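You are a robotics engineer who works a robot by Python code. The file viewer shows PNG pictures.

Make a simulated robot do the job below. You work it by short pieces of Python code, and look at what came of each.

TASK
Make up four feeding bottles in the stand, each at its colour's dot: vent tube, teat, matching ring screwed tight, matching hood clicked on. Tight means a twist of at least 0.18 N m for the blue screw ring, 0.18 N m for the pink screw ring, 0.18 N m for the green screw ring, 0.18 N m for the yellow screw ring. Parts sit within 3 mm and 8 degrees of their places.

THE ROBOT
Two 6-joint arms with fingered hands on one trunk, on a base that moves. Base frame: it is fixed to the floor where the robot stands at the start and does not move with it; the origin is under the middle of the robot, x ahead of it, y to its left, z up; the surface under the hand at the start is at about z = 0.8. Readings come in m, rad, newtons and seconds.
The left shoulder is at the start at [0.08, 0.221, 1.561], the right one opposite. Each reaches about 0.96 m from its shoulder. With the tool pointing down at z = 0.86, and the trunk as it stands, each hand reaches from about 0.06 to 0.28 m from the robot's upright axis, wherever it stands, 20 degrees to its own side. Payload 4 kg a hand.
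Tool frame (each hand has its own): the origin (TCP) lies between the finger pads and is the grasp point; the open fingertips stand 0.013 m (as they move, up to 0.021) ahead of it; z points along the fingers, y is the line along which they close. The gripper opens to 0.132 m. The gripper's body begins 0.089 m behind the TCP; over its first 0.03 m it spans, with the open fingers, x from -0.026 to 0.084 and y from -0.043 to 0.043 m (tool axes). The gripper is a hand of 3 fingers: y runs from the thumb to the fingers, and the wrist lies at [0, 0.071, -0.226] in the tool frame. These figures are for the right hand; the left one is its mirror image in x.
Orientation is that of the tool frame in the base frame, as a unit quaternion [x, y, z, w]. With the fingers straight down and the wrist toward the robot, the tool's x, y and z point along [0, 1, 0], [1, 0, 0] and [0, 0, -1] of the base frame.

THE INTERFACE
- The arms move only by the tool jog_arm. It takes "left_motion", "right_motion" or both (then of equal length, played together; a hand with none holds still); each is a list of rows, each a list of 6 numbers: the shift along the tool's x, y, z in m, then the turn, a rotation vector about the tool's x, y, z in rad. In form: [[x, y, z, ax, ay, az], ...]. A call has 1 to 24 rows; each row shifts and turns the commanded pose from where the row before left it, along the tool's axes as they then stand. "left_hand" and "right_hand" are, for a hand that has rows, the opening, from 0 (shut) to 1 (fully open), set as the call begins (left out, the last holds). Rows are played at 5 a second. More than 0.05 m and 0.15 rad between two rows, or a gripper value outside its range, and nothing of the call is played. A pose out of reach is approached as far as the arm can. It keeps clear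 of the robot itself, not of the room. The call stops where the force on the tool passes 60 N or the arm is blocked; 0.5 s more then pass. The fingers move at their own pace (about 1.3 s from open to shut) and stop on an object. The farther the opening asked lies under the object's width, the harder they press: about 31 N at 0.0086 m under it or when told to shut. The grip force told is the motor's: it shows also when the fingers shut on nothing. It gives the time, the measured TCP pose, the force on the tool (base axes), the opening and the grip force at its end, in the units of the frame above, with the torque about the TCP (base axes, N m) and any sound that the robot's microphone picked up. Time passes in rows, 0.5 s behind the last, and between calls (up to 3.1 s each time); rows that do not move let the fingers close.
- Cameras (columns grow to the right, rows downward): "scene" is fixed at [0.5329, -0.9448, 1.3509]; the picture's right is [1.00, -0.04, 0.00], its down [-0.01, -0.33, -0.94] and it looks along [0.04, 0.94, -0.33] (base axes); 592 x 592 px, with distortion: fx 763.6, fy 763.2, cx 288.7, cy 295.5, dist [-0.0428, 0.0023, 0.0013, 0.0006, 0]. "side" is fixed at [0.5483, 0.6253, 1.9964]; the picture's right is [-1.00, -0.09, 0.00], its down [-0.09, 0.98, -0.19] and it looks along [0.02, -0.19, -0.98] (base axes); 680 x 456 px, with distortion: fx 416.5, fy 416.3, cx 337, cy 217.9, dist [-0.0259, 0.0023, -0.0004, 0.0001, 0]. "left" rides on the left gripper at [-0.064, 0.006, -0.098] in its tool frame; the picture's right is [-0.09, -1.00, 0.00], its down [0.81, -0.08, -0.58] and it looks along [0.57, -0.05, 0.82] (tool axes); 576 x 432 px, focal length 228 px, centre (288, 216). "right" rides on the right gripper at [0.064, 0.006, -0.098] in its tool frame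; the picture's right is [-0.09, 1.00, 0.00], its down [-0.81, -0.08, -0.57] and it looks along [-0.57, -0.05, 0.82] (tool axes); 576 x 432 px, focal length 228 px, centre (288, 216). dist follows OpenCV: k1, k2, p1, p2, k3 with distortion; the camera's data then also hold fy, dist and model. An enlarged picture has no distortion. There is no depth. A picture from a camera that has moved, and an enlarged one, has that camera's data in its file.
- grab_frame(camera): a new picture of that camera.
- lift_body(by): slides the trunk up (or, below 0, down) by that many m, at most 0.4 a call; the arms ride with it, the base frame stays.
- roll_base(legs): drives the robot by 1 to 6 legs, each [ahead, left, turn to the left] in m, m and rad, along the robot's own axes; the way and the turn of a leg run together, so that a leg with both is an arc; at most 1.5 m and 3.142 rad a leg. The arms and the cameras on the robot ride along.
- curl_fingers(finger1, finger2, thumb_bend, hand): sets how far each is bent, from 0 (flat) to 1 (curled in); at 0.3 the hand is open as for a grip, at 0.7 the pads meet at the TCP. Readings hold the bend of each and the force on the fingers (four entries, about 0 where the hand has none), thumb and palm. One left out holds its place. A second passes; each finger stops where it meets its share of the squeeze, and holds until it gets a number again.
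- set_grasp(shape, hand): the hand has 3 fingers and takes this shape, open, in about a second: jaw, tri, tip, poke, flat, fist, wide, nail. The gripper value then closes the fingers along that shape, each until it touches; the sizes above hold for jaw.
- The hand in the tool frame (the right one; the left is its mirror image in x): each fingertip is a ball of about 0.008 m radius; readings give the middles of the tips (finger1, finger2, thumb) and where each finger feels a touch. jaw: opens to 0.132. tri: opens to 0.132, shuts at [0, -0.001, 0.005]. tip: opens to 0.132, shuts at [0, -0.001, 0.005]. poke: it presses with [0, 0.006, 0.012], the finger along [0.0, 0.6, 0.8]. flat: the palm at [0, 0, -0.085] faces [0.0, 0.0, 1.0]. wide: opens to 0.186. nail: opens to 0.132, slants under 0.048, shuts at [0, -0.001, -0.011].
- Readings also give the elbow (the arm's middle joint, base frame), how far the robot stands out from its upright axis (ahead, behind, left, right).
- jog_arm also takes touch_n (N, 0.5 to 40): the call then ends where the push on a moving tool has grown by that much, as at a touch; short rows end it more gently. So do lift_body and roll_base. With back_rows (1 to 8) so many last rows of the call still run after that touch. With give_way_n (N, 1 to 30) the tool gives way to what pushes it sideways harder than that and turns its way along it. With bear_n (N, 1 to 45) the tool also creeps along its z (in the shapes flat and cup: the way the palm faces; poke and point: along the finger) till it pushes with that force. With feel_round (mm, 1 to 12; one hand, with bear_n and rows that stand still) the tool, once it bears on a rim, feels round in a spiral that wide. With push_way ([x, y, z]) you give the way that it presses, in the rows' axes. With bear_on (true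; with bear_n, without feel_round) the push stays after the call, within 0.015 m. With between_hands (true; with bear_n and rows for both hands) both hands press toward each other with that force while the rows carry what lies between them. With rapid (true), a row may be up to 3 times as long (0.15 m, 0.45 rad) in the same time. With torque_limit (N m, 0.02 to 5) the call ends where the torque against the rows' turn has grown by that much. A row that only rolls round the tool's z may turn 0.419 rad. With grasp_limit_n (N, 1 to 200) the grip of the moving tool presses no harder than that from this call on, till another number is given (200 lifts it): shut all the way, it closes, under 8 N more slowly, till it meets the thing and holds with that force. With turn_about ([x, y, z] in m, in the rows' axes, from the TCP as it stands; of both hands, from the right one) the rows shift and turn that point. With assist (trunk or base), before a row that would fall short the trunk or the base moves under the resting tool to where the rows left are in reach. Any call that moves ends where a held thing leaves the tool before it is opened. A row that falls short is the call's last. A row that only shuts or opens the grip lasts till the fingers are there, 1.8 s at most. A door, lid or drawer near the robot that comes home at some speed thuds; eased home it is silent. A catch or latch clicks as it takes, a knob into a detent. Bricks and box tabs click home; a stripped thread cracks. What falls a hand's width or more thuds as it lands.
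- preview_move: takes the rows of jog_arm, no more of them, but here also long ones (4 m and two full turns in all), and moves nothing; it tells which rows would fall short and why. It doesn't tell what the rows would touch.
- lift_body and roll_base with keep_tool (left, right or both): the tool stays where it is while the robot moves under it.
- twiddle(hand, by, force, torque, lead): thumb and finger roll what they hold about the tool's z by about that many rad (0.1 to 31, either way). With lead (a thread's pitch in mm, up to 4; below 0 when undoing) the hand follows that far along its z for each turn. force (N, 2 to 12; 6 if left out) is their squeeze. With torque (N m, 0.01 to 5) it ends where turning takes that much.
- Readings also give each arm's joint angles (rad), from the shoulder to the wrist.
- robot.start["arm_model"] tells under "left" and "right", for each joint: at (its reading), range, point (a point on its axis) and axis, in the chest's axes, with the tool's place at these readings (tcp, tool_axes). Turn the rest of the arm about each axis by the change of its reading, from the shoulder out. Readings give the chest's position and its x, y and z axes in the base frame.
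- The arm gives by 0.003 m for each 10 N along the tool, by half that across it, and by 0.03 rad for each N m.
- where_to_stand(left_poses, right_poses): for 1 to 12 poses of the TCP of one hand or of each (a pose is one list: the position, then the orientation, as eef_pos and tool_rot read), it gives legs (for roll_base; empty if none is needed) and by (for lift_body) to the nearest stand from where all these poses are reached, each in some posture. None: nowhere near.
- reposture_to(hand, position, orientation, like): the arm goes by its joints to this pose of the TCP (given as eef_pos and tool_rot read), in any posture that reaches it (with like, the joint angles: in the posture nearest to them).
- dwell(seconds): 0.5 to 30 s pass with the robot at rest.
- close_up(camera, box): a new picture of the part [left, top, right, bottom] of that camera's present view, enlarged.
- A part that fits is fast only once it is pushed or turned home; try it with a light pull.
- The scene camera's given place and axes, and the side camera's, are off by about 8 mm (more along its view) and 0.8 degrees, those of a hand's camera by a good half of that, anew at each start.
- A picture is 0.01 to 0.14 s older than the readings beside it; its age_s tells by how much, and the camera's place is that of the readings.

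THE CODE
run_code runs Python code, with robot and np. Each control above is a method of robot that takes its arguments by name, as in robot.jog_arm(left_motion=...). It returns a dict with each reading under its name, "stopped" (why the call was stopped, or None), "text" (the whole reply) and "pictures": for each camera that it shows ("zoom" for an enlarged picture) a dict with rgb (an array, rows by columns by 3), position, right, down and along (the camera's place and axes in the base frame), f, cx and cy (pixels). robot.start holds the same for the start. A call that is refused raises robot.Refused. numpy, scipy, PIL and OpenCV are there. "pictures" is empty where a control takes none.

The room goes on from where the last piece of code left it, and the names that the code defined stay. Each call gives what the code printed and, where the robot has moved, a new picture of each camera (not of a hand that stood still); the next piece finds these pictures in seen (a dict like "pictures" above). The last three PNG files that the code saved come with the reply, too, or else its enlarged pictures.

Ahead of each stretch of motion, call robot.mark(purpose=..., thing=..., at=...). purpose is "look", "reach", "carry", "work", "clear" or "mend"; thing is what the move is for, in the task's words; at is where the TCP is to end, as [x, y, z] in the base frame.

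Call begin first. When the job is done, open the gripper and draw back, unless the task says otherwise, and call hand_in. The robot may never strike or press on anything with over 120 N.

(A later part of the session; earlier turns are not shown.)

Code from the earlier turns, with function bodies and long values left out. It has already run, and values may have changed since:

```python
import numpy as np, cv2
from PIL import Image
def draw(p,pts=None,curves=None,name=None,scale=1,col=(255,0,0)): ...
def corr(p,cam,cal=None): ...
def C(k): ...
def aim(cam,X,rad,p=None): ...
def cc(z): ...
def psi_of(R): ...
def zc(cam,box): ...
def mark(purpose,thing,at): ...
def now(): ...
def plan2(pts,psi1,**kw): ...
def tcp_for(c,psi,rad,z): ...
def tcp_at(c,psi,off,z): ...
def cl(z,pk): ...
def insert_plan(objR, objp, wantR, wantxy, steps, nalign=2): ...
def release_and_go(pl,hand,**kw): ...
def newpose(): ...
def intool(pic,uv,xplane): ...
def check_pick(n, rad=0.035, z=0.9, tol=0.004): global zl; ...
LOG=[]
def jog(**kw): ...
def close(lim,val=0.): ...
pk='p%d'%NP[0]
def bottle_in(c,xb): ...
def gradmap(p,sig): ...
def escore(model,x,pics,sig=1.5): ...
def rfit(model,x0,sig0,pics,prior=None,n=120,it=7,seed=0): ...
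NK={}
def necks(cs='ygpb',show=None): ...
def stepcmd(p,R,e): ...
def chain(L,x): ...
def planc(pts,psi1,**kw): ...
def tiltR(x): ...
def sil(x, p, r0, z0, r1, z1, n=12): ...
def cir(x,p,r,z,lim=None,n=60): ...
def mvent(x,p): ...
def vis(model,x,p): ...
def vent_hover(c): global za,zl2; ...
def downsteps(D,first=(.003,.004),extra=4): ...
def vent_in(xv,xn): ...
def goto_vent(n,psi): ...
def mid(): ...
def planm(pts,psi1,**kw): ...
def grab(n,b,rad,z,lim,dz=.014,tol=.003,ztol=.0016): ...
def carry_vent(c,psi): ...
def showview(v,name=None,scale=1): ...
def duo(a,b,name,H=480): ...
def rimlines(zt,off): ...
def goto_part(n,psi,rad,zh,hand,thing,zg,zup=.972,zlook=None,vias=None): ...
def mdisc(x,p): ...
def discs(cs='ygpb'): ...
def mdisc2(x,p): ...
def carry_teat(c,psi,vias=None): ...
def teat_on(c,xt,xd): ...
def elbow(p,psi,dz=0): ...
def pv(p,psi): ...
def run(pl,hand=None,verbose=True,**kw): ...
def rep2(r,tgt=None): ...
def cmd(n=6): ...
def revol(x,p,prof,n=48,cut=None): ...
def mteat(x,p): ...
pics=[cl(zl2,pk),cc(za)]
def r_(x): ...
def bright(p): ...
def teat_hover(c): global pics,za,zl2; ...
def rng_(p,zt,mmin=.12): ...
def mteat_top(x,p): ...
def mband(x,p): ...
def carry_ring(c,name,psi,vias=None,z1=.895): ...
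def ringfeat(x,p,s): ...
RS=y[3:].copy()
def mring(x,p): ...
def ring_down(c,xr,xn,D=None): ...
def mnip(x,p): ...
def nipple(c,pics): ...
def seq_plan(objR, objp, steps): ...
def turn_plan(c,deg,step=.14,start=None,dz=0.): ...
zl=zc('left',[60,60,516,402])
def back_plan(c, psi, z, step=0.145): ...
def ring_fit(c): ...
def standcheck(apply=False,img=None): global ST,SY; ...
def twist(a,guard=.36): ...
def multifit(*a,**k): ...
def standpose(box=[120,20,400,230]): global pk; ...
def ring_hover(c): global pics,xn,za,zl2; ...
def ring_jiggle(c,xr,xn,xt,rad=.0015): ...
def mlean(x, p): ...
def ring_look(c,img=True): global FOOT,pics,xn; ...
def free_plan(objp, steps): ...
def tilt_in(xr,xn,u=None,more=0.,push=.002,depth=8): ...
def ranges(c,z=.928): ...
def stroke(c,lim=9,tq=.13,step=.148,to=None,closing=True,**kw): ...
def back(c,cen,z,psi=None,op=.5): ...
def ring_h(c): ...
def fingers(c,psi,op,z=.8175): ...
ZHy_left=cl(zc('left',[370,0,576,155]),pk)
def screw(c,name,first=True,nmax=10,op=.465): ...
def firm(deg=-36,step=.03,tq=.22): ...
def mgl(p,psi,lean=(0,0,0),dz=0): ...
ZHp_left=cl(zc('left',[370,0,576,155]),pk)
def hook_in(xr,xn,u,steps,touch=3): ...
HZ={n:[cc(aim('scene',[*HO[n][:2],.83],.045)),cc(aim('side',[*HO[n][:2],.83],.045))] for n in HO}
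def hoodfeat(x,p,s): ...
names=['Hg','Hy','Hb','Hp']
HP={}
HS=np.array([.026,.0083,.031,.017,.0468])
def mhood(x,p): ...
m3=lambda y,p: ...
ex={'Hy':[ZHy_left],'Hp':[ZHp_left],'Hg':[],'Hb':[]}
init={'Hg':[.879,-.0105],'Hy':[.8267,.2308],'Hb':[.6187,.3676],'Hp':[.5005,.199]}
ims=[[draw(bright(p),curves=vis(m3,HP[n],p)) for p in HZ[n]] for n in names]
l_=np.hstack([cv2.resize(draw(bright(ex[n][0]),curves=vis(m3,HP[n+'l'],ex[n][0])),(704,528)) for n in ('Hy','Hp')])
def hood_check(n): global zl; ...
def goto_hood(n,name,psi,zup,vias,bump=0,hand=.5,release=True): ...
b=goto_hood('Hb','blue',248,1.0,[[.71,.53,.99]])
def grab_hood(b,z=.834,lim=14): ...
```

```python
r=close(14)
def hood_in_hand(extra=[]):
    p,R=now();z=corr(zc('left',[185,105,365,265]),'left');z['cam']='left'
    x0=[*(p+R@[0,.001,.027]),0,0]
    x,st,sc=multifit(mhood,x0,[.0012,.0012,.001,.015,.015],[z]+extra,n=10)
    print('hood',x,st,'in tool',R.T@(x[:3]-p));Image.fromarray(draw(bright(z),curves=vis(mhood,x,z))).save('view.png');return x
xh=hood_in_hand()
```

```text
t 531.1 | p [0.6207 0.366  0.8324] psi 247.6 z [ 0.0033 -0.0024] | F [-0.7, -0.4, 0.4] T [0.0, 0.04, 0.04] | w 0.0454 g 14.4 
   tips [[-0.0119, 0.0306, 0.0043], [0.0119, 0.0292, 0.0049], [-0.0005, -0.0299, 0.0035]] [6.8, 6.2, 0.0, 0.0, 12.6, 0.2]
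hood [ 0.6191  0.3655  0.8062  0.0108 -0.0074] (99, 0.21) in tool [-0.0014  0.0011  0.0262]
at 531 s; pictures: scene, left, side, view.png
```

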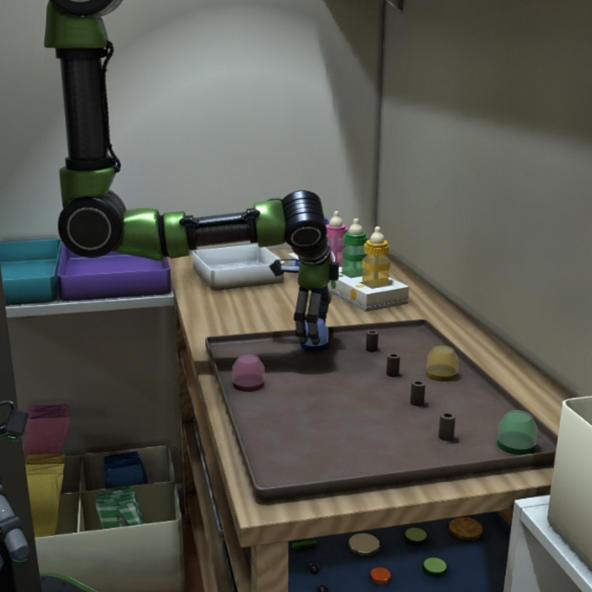

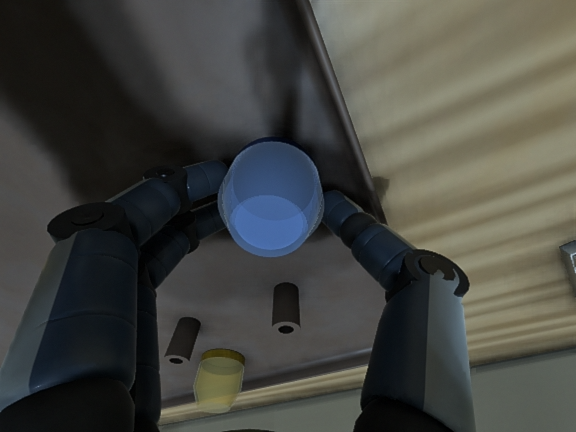

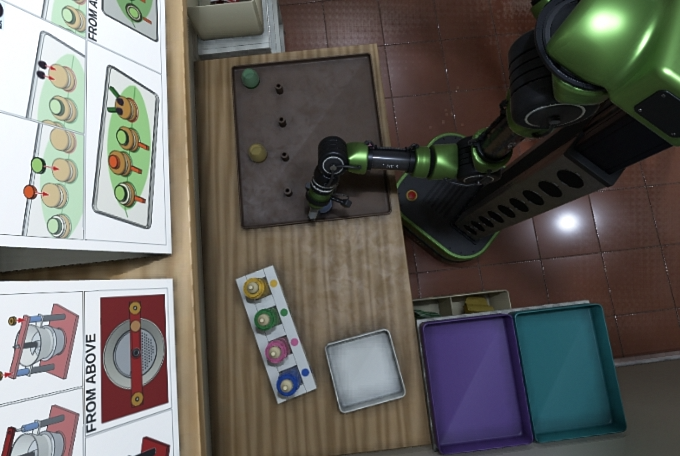

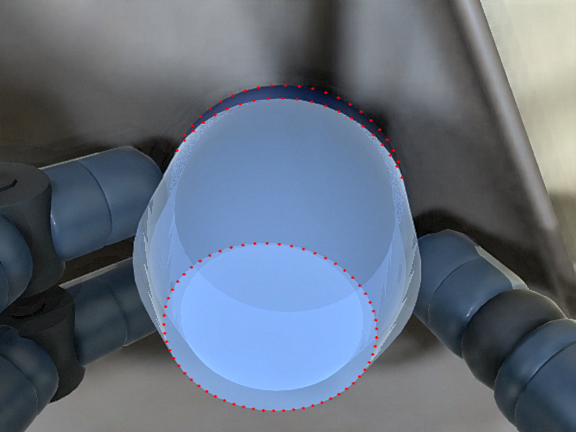

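```python
RP={}
def ring_rest(c):
    X=NK[c]+[0,0,.0117];pics_=[cc(aim('scene',X,.03)),cc(aim('side',X,.04))]
    def m(y,p):
        if p['cam']=='side': return [cir([*y,0,0],p,RS[4],RS[5]),cir([*y,0,0],p,RS[0],0)]
        return mring([*y,0,0],p)
    y,st,sc=multifit(m,X,[.001,.001,.0005],pics_,n=8);print(c,y,st,'off rest',((y-X)*1000).round(1));RP[c]=y;return y
for c in 'ygpb': ring_rest(c)
def carry_hood(c,name,psi,xh,vias,z1=.89,bump=0,zb=.9445):
    p,R=now();o=R.T@(xh[:3]-p);p,R=cmd();tg=tcp_at(RP[c],psi,o[:2],zb+o[2])
    pts=([[p[0],p[1],z1]] if z1 else [])+vias+[[tg[0],tg[1],1.022],tg]
    pl=planc(pts,psi,rad=([.025] if z1 else [])+[.07]*len(vias)+[.012],vmax=.044,bump=bump);print(len(pl['P']),pl['m'].round(2))
    mark('carry',name+' hood',[tg[0],tg[1],.928+o[2]])
    return run(pl)
r=carry_hood('b','blue',298,xh,[[.625,.70,1.02]])
def hood_hover(c,xh0=None):
    global pics
    standpose([60,0,480,240]);p,R=now()
    z_l=zc('left',[180,95,370,255]);z_s=aim('scene',NK[c]+[0,0,.025],.03);pics=[cl(z_l,pk),cc(z_s)]
    xh,st,sc=multifit(mhood,[*(p+R@(HIN if xh0 is None else xh0)),0,0],[.001,.001,.001,.015,.015],pics,n=8)
    xr,st2,sc=multifit(mring2,[*RP[c],0,0],[.001,.001,.0005,.005,.005],pics,n=8,prior=lambda y:np.r_[(y[2]-RP[c][2])/.0005,y[3:5]/.01])
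    print('hood',xh,st,'in tool',R.T@(xh[:3]-p));print('ring',xr,st2,'off rest',((xr[:3]-RP[c])*1000).round(1),'| hood bottom - ring top',((xh[:3]-xr[:3])*1000).round(1))
    duo(draw(bright(pics[0]),curves=vis(mhood,xh,pics[0])+vis(mring2,xr,pics[0])),draw(bright(pics[1]),curves=vis(mhood,xh,pics[1])+vis(mring2,xr,pics[1]),scale=2)[250:950,250:950],'a.png',H=560)
    return xh,xr
def mring2(x,p):
    s=RS
    if p.get('cam')=='left': return [cir(x,p,s[4],s[5],.35),cir(x,p,s[6],s[7],.5)]
    return [cir(x,p,s[4],s[5],-.1),cir(x,p,s[6],s[7],0)]+sil(x,p,s[4],s[5]-.001,s[6],s[7]+.001)
HIN=np.array([-.0014,.0011,.0262])
xh,xr=hood_hover('b')
```

```text
y [0.7673 0.6255 0.9352] (226, 0.3) off rest [ 1.  -0.6  0.2]
g [0.7301 0.7012 0.9351] (224, 0.39) off rest [ 0.7 -0.5  0.3]
p [0.6932 0.7766 0.9351] (214, 0.27) off rest [0.3 0.9 0.4]
b [0.656  0.8516 0.9361] (154, 0.42) off rest [-0.  -0.7  1.4]
16 [0.59 0.51 0.45 0.42 0.38 0.35 0.33 0.31 0.3  0.31 0.34 0.39 0.43 0.4  0.4  0.33]
t 534.9 | p [0.6575 0.8553 0.9754] psi 297.8 z [-0.0026  0.0046] | F [0.6, 0.4, 0.8] T [0.01, 0.0, 0.03] | w 0.0451 g 14.0 | err [0.8 2.  4.7]
hood [0.6572 0.8537 0.9492 0.009  0.0211] (186, 0.27) in tool [-0.001   0.0015  0.0262]
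ring [ 0.6563  0.8522  0.9359  0.0066 -0.0046] (102, 0.27) off rest [ 0.3  0.5 -0.2] | hood bottom - ring top [ 0.9  1.5 13.4]
at 535 s; pictures: scene, left, side, view.png
```

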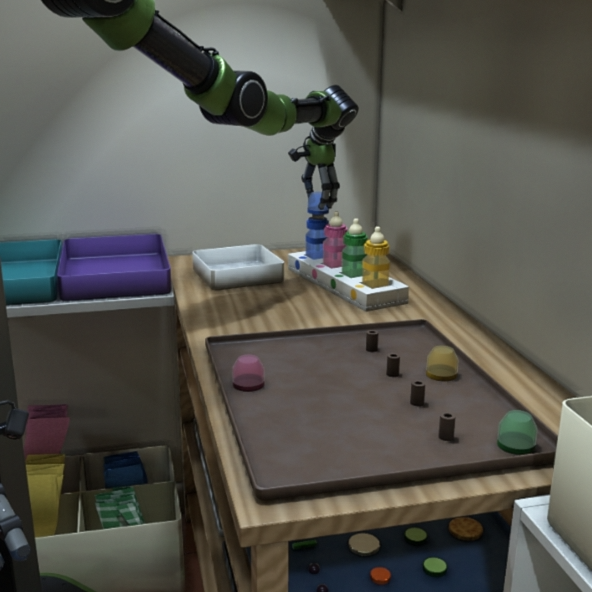

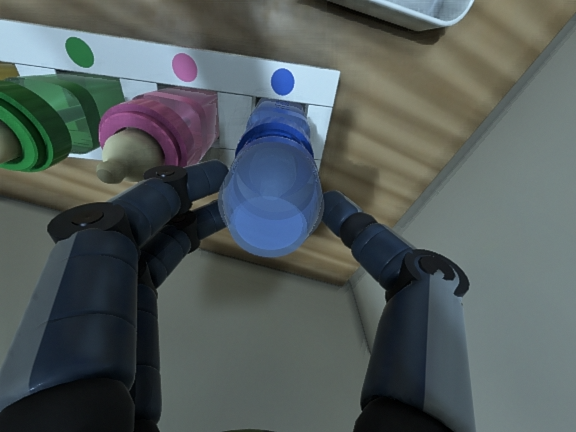

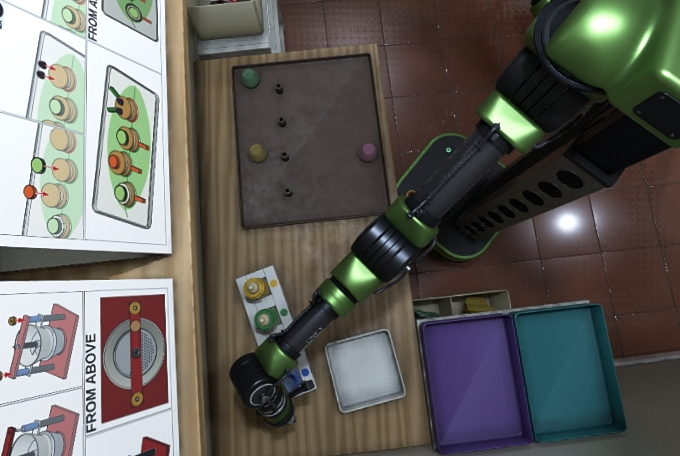

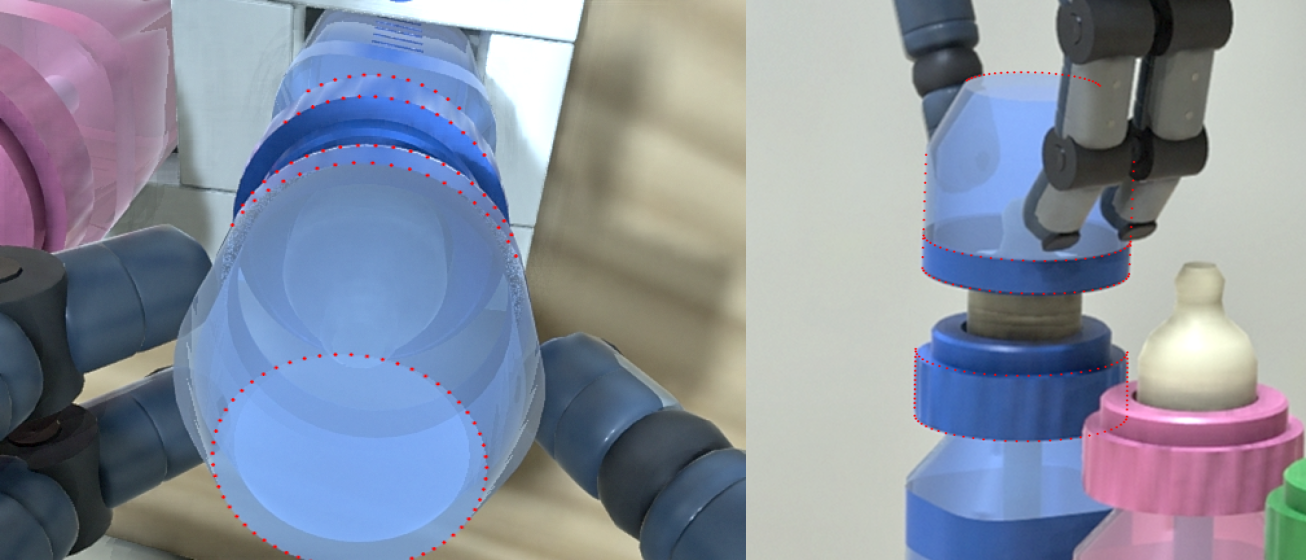

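```python
def hood_down(c,xh,xr,extra=3):
    H=xh[2]-xr[2];n=int(np.ceil((H-.0015)/.003));steps=[(H-.0015)/n]*n+[.0012]*7+[.001]*extra
    pl=insert_plan(tiltR(xh),xh[:3],np.eye(3),xr[:2],steps,nalign=max(2,n-1))
    z0=now()[0][2];r=run(pl,touch_n=4);print('hood bottom over ring top',round((H-(z0-now()[0][2]))*1000,1),r['left_finger forces']);return r
r=hood_down('b',xh,xr)
xh,xr=hood_hover('b')
```

```text
t 538.4 STOP | p [0.657  0.8538 0.9554] psi 298.2 z [ 0.0186 -0.0044] | F [-1.3, 0.5, 1.4] T [0.03, 0.04, 0.02] | w 0.0458 g 14.5 | err [ 1.  -0.3  3.2]
   > heard: snap
   > stopped in row 14 (left hand): the force on the tool changed by as much as was asked
hood bottom over ring top -6.7 [7.3, 6.4, 0.0, 0.0, 13.4, 0.0]
hood [ 0.6562  0.8522  0.9287 -0.0059  0.0072] (192, 0.26) in tool [-0.0018  0.0007  0.0267]
ring [ 0.6566  0.8528  0.9357 -0.0034  0.0025] (102, 0.26) off rest [ 0.7  1.2 -0.4] | hood bottom - ring top [-0.4 -0.6 -7. ]
at 538 s; pictures: scene, left, side, view.png
```

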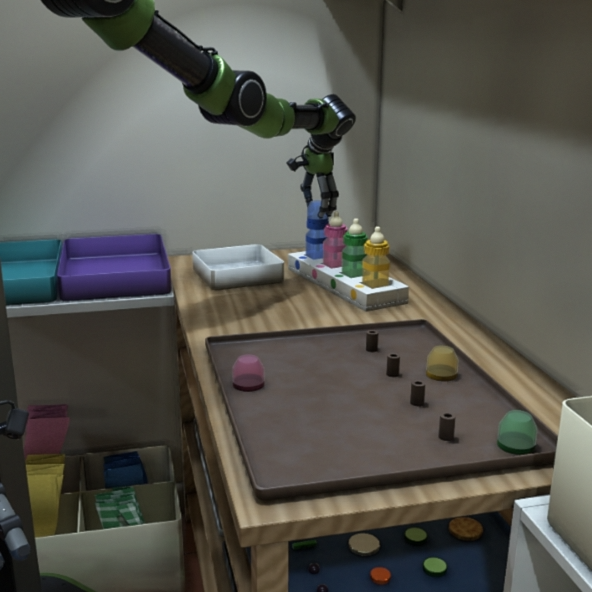

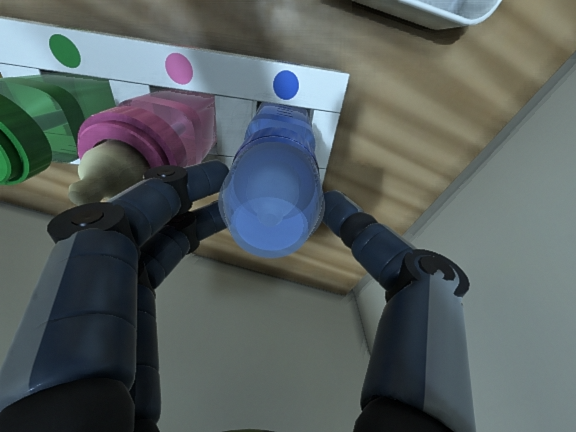

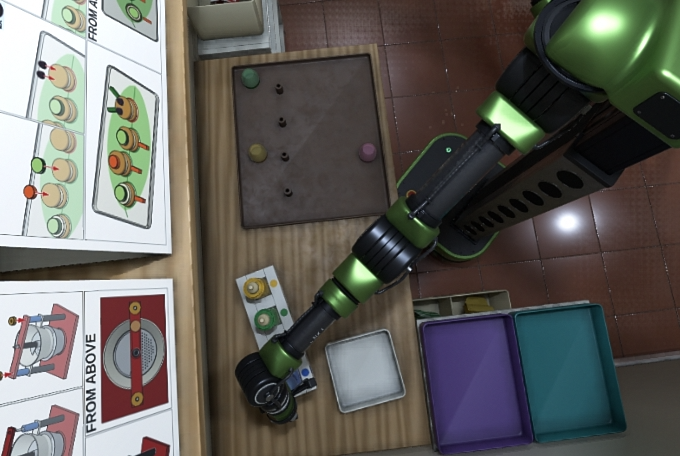

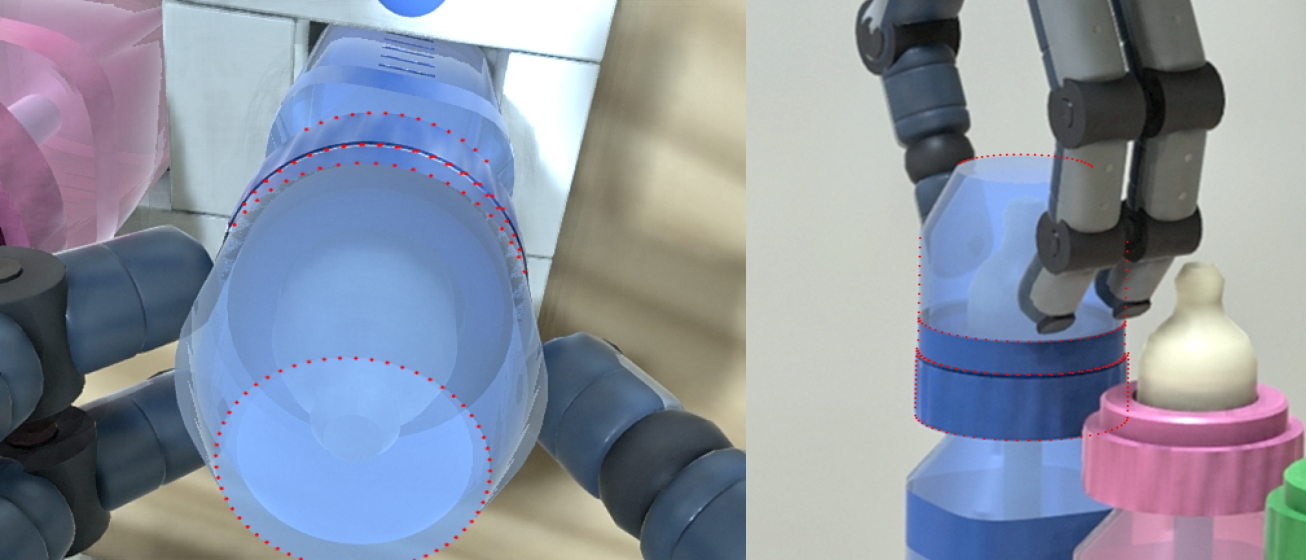

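```python
def pull_check(c,name):
    mark('work',name+' hood',now()[0].round(4).tolist())
    R=now()[1];up=R.T@[0,0,1.]
    r=jog(left_motion=[[*(up*.0022),0,0,0]]*2+[[0]*6]);rep2(r)
    xh,xr=hood_hover(c,xh0=HIN);gap=(xh[2]-xr[2])*1000
    return xh,xr
def hood_hover(c,xh0=None):
    global pics
    standpose([60,0,480,240]);p,R=now()
    z_l=zc('left',[180,95,370,255]);z_s=aim('scene',NK[c]+[0,0,.025],.03);pics=[cl(z_l,pk),cc(z_s)]
    xh,st,sc=multifit(mhood,[*(p+R@(HIN if xh0 is None else xh0)),0,0],[.001,.001,.001,.015,.015],pics,n=8)
    best=None
    for z in {round(RP[c][2],4),round(max(RP[c][2],min(xh[2]+.007,RP[c][2]+.006)),4)}:
        o=multifit(mring2,[*RP[c][:2],z,0,0],[.001,.001,.0005,.005,.005],pics,n=6,prior=lambda y:np.r_[(y[2]-z)/.001,y[3:5]/.01])
        if best is None or o[2]>best[2]: best=o
    xr,st2,sc=best
    print('hood',xh,st,'in tool',R.T@(xh[:3]-p));print('ring',xr,st2,'off rest',((xr[:3]-RP[c])*1000).round(1),'| hood bottom - ring top',((xh[:3]-xr[:3])*1000).round(1))
    duo(draw(bright(pics[0]),curves=vis(mhood,xh,pics[0])+vis(mring2,xr,pics[0])),draw(bright(pics[1]),curves=vis(mhood,xh,pics[1])+vis(mring2,xr,pics[1]),scale=2)[250:950,250:950],'a.png',H=560)
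    return xh,xr
xh,xr=pull_check('b','blue')
```

```text
t 539.9 | p [0.6573 0.8532 0.9602] psi 298.2 z [ 0.0181 -0.0051] | F [-0.5, 0.3, -0.3] T [0.06, 0.06, 0.01] | w 0.0458 g 13.6 
hood [ 0.6559  0.8516  0.9327 -0.0003  0.0045] (190, 0.27) in tool [-0.0023  0.0005  0.0275]
ring [ 0.6561  0.8522  0.9397  0.0015 -0.0052] (113, 0.33) off rest [0.2 0.6 3.6] | hood bottom - ring top [-0.2 -0.7 -7. ]
at 540 s; pictures: scene, left, side, view.png
```

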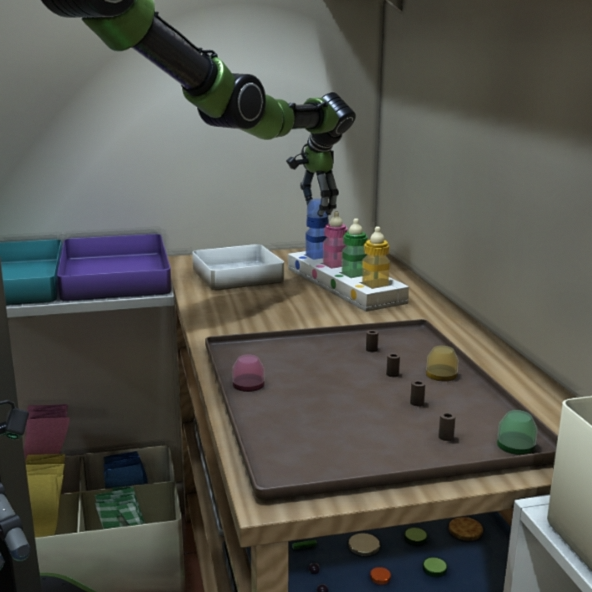

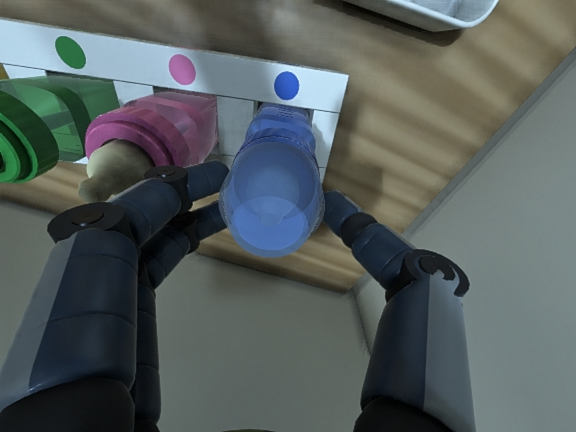

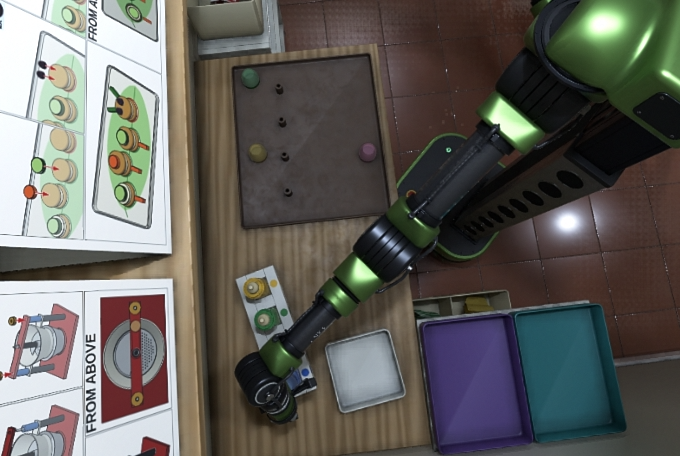

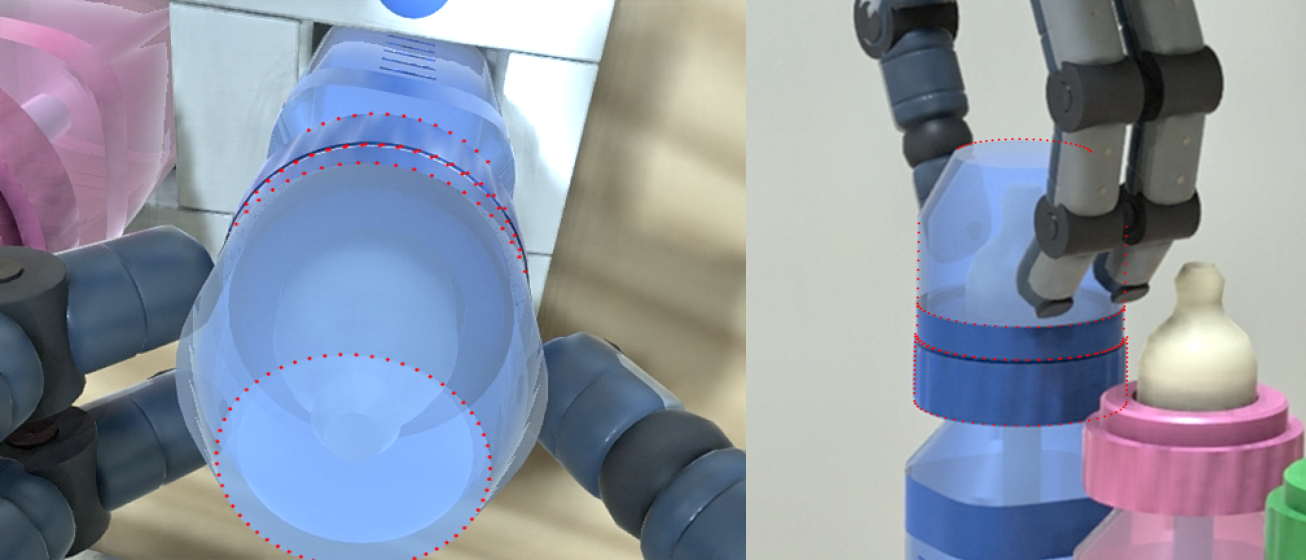

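```python
def set_back(c):
    R=now()[1];dn=R.T@[0,0,-1.]
    r=jog(left_motion=[[*(dn*s),0,0,0] for s in (.002,.0015,.0012,.001,.001)],touch_n=4);rep2(r);return r
r=set_back('b')
LOG.clear();p,R=now()
for psi,bump in ((244,-14),(236,-14)):
    tg=tcp_for(HP['Hp'],psi,.026,.875)
    pl=plan2([[p[0],p[1],1.008],[.61,.62,1.0],[tg[0]+.02,tg[1]+.03,.905],tg],psi,rad=[.014,.08,.028],bump=bump);print(len(pl['rows']),pl['m'].round(2))
    print(robot.preview_move(left_motion=pl['rows'])['text'].split('\n')[0])
```

```text
t 541.1 | p [0.6553 0.8531 0.9548] psi 298.2 z [ 0.0207 -0.0025] | F [0.8, 0.8, 2.9] T [0.04, 0.06, 0.04] | w 0.0458 g 14.2 
18 [0.39 0.4  0.44 0.41 0.36 0.33 0.3  0.28 0.27 0.26 0.26 0.25 0.23 0.21 0.19 0.17 0.18 0.19]
every row is in reach
18 [0.39 0.4  0.44 0.42 0.38 0.35 0.33 0.31 0.31 0.31 0.31 0.3  0.3  0.29 0.27 0.26 0.27 0.28]
every row is in reach
at 541 s; pictures: scene, left, side
```

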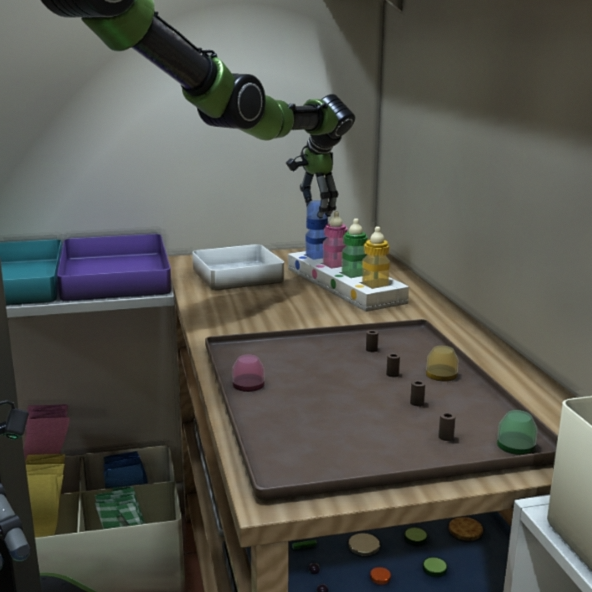

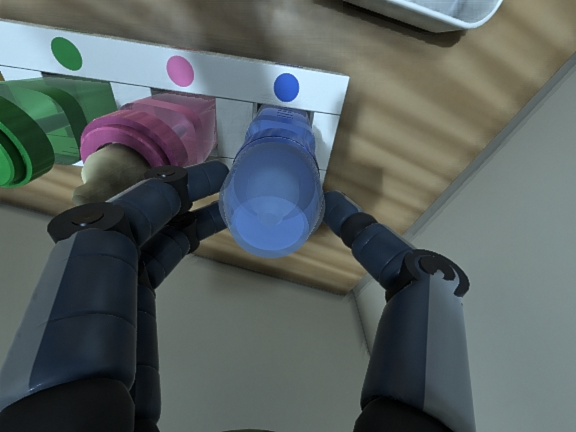

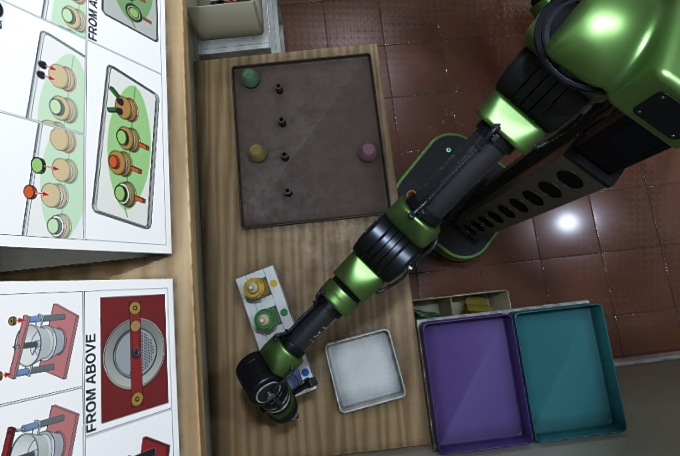

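```python
def goto_hood(n,name,psi,zup,vias,bump=0,hand=.5,release=True,last=(0,0)):
    LOG.clear();p,R=now();tg=tcp_for(HP[n],psi,.026,.875)
    pts=([[p[0],p[1],zup]] if zup else [])+vias+[[tg[0]+last[0],tg[1]+last[1],.905],tg]
    pl=plan2(pts,psi,rad=([.014] if zup else [])+[.08]*len(vias)+[.028],bump=bump);print(len(pl['rows']),pl['m'].round(2))
    pl['rows']=pl['rows']+[[0.]*6]
    mark('reach',name+' hood',[tg[0],tg[1],.834])
    r=release_and_go(pl,hand) if release else run(pl)
    assert not r['stopped']
    return hood_check(n)
b=goto_hood('Hp','pink',245,1.008,[[.61,.62,1.0]],bump=-14,hand=.48,last=(.015,.02))
```

```text
18 [0.39 0.4  0.44 0.41 0.36 0.32 0.3  0.28 0.27 0.26 0.25 0.23 0.22 0.2  0.17 0.15 0.16 0.18]
t 547.2 | p [0.4998 0.2011 0.8728] psi 244.9 z [-0.0064 -0.0003] | F [0.4, 0.7, 0.4] T [-0.04, -0.06, 0.0] | w 0.0628 g 0.1 | err [-1.1  0.2 -2.2]
Hp [0.4995 0.2003 0.8062] (97, 0.29) seen off by [-0.9  0.4 -0.4]
at 547 s; pictures: scene, left, side, view.png
```

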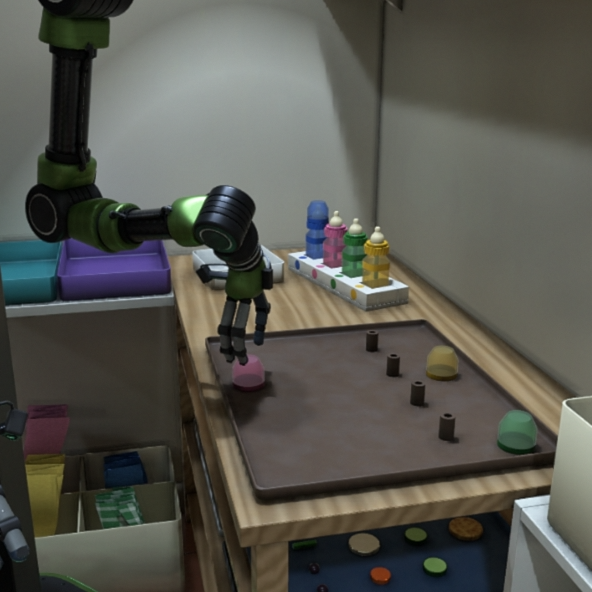

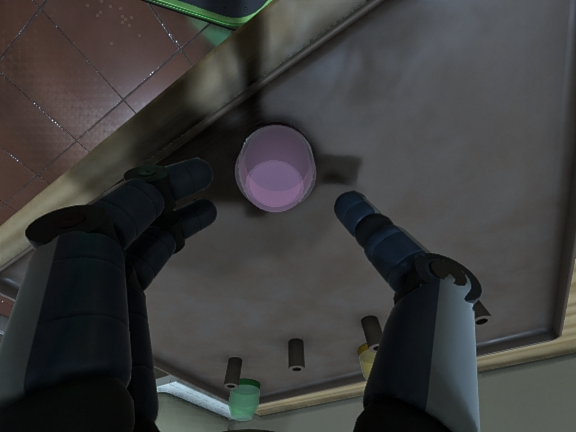

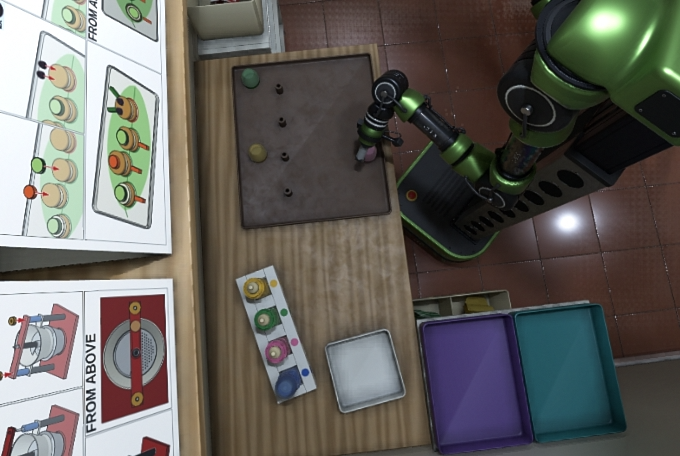

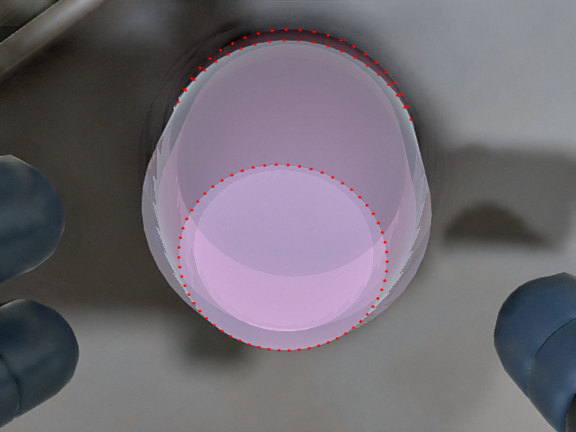

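```python
def grab_hood(b,z=.8335,lim=14):
    LOG.clear();psi=psi_of(now()[1]);tg=tcp_for(b,psi,.026,z)
    pl=plan2([[tg[0],tg[1],z+.02],tg],psi,rad=.008,vmax=.016);r=run(pl)
    assert not r['stopped'] and np.linalg.norm(now()[0]-tg)<.0042
    return close(lim)
r=grab_hood(b)
xh=hood_in_hand();p,R=now();HIN=R.T@(xh[:3]-p)
assert abs(r['left_grip_width']-.0455)<.002
r=carry_hood('p','pink',300,xh,[[p[0]+.008,p[1]+.006,.875],[.645,.62,1.02]],z1=None,bump=-12,zb=.942)
xh,xr=hood_hover('p')
```

```text
t 548.7 | p [0.5003 0.2013 0.8331] psi 244.8 z [0.0023 0.0007] | F [0.9, 0.2, -0.1] T [-0.03, -0.03, 0.0] | w 0.0628 g 0.0 | err [ 0.2 -0.1 -0.4]
t 550.2 | p [0.5001 0.2012 0.8329] psi 244.8 z [0.0023 0.0007] | F [-0.2, -1.4, -0.1] T [0.01, -0.04, 0.02] | w 0.0449 g 13.9 
   tips [[-0.0116, 0.0306, 0.0049], [0.0114, 0.0309, 0.0053], [-0.0003, -0.0294, 0.0038]] [6.8, 6.8, 0.0, 0.1, 13.7, 0.1]
hood [ 0.5     0.1996  0.8061  0.0099 -0.0134] (102, 0.23) in tool [0.0006 0.0016 0.0268]
18 [0.24 0.21 0.21 0.21 0.22 0.22 0.21 0.21 0.2  0.2  0.2  0.21 0.24 0.28 0.33 0.41 0.48 0.51]
t 555.2 | p [0.6876 0.7779 0.971 ] psi 300.0 z [ 0.0039 -0.0027] | F [-0.3, 0.2, -0.4] T [0.0, 0.0, 0.03] | w 0.0449 g 13.9 | err [-4.2  0.2  2.2]
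hood [ 0.6907  0.7771  0.9448  0.0087 -0.0037] (191, 0.48) in tool [0.0022 0.0021 0.0262]
ring [0.6931 0.7765 0.936  0.0207 0.0073] (110, 0.43) off rest [-0.1 -0.   0.9] | hood bottom - ring top [-2.4  0.5  8.8]
at 555 s; pictures: scene, left, side, view.png
```

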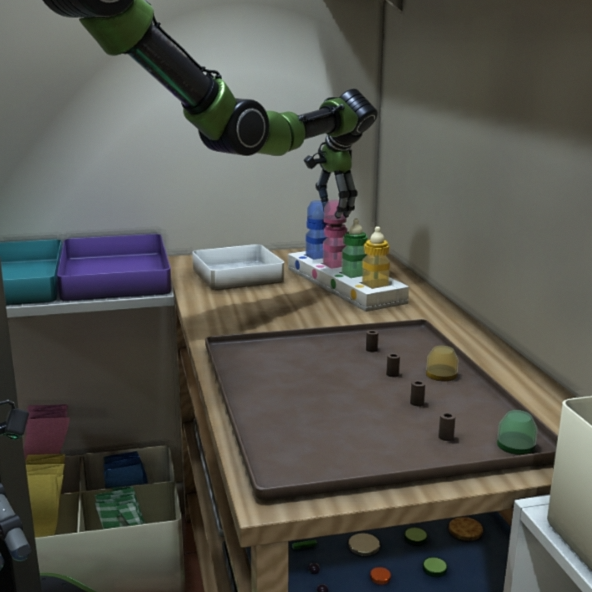

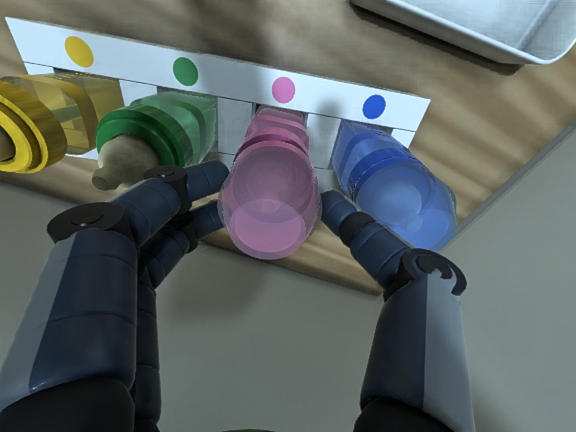

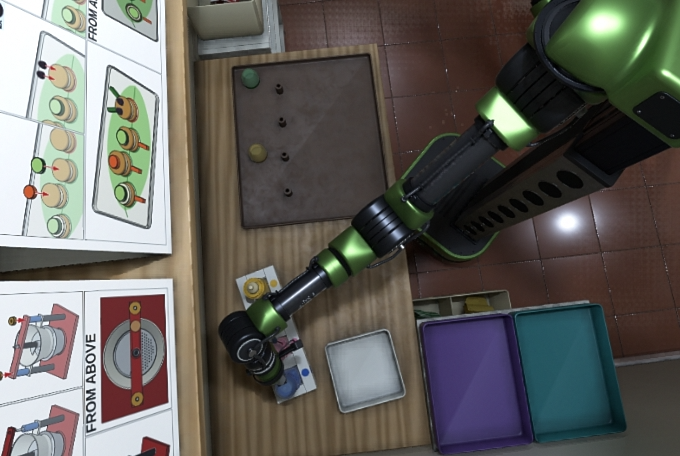

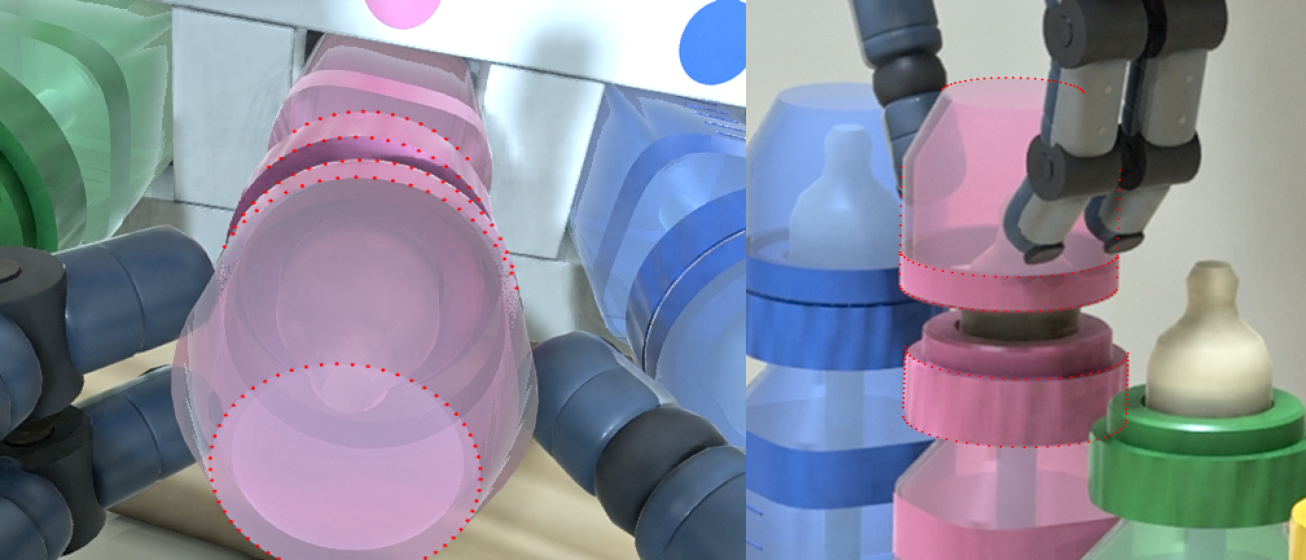

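```python
xr[2]=RP['p'][2]+.0003
r=hood_down('p',xh,xr)
xh,xr=hood_hover('p')
```

```text
t 558.0 STOP | p [0.6928 0.7774 0.9554] psi 300.0 z [ 0.0001 -0.0127] | F [-0.2, 0.7, -0.1] T [0.04, 0.03, 0.0] | w 0.0449 g 13.7 | err [ 2.7 -0.2  3.8]
   > heard: snap
   > stopped in row 12 (left hand): the force on the tool changed by as much as was asked
hood bottom over ring top -6.1 [7.0, 7.0, 0.1, 0.0, 14.9, 0.0]
hood [0.6943 0.776  0.9289 0.0011 0.0161] (190, 0.26) in tool [0.0008 0.0016 0.0266]
ring [0.6944 0.7761 0.9363 0.0168 0.0015] (108, 0.32) off rest [ 1.3 -0.5  1.2] | hood bottom - ring top [-0.1 -0.  -7.4]
at 558 s; pictures: scene, left, side, view.png
```

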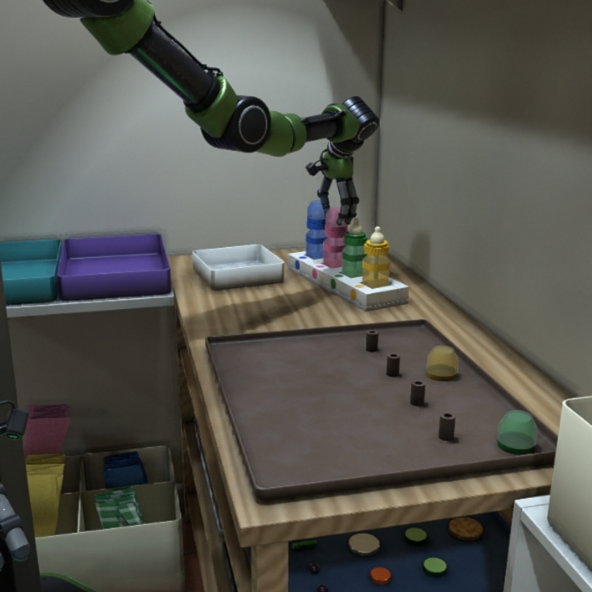

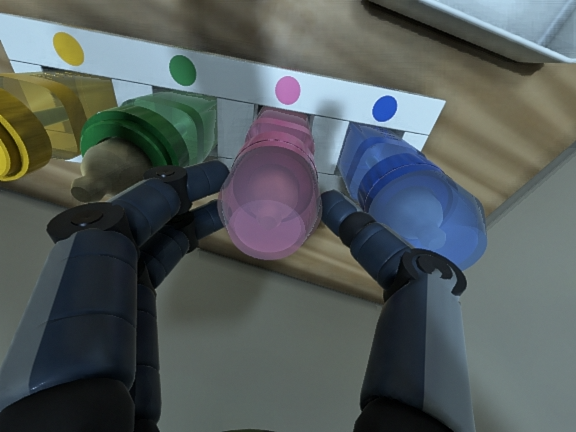

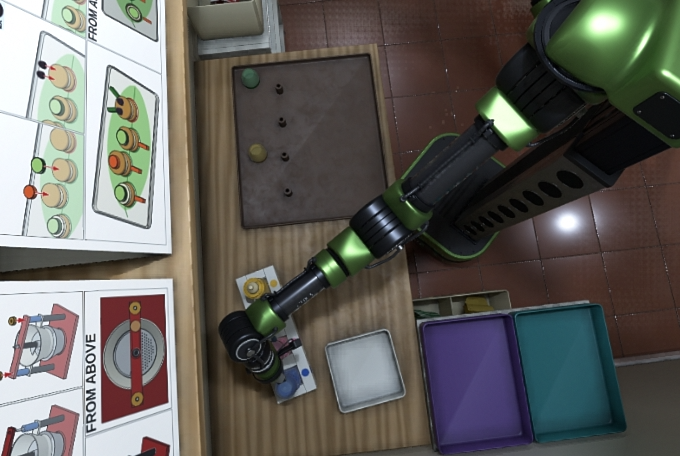

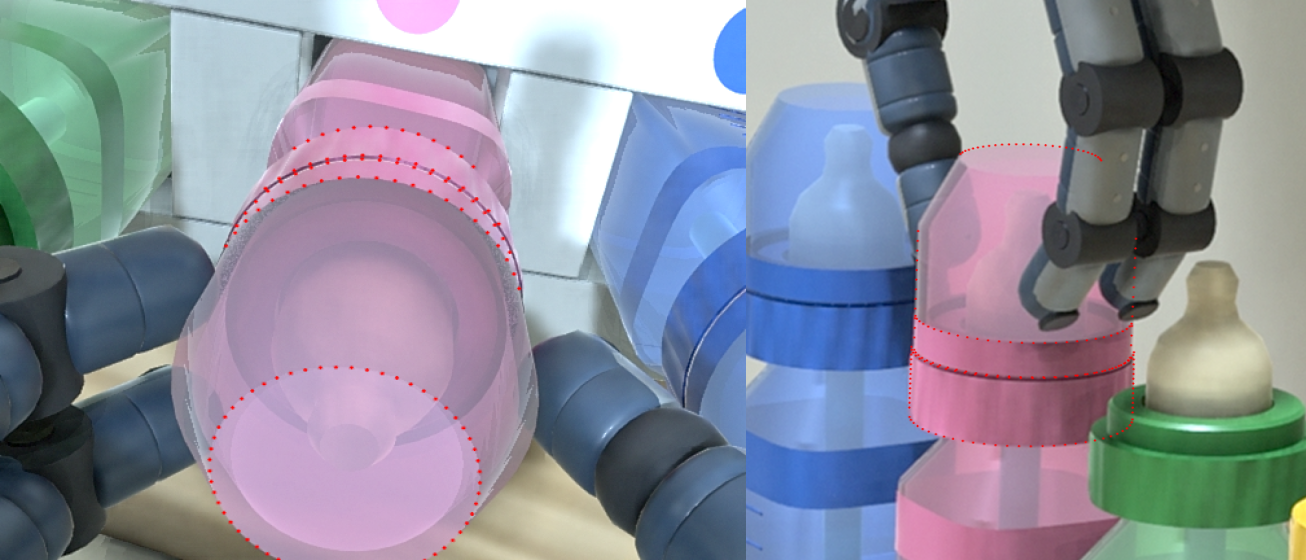

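```python
xh,xr=pull_check('p','pink')
assert xr[2]-RP['p'][2]>.0028 and (xh[2]-xr[2])<-.006
r=set_back('p')
b=goto_hood('Hy','yellow',254,1.008,[[.735,.56,1.0]],bump=-10,hand=.48,last=(-.005,.02))
```

```text
t 558.8 | p [0.6932 0.7769 0.9601] psi 299.9 z [-0.0018 -0.0111] | F [0.3, 0.1, -1.3] T [0.06, 0.02, -0.01] | w 0.0449 g 13.9 
hood [0.6948 0.7756 0.932  0.0056 0.0214] (186, 0.3) in tool [0.0009 0.0017 0.0281]
ring [0.6949 0.7757 0.9393 0.0216 0.0062] (110, 0.42) off rest [ 1.8 -0.9  4.2] | hood bottom - ring top [-0.1 -0.1 -7.3]
t 560.1 | p [0.6928 0.7773 0.9567] psi 300.0 z [ 0.0007 -0.0108] | F [-1.2, 0.5, 2.7] T [0.02, 0.01, 0.01] | w 0.0442 g 14.1 
16 [0.49 0.4  0.37 0.34 0.32 0.31 0.31 0.32 0.32 0.34 0.35 0.36 0.37 0.39 0.43 0.46]
t 565.2 | p [0.8263 0.2312 0.8715] psi 254.3 z [-0.0061  0.0027] | F [-1.2, -0.3, -0.1] T [-0.01, 0.04, -0.04] | w 0.0629 g 0.1 | err [-0.6 -0.6 -3.5]
Hy [0.826  0.2306 0.8069] (100, 0.27) seen off by [-0.6 -0.1  0.3]
at 565 s; pictures: scene, left, side, view.png
```

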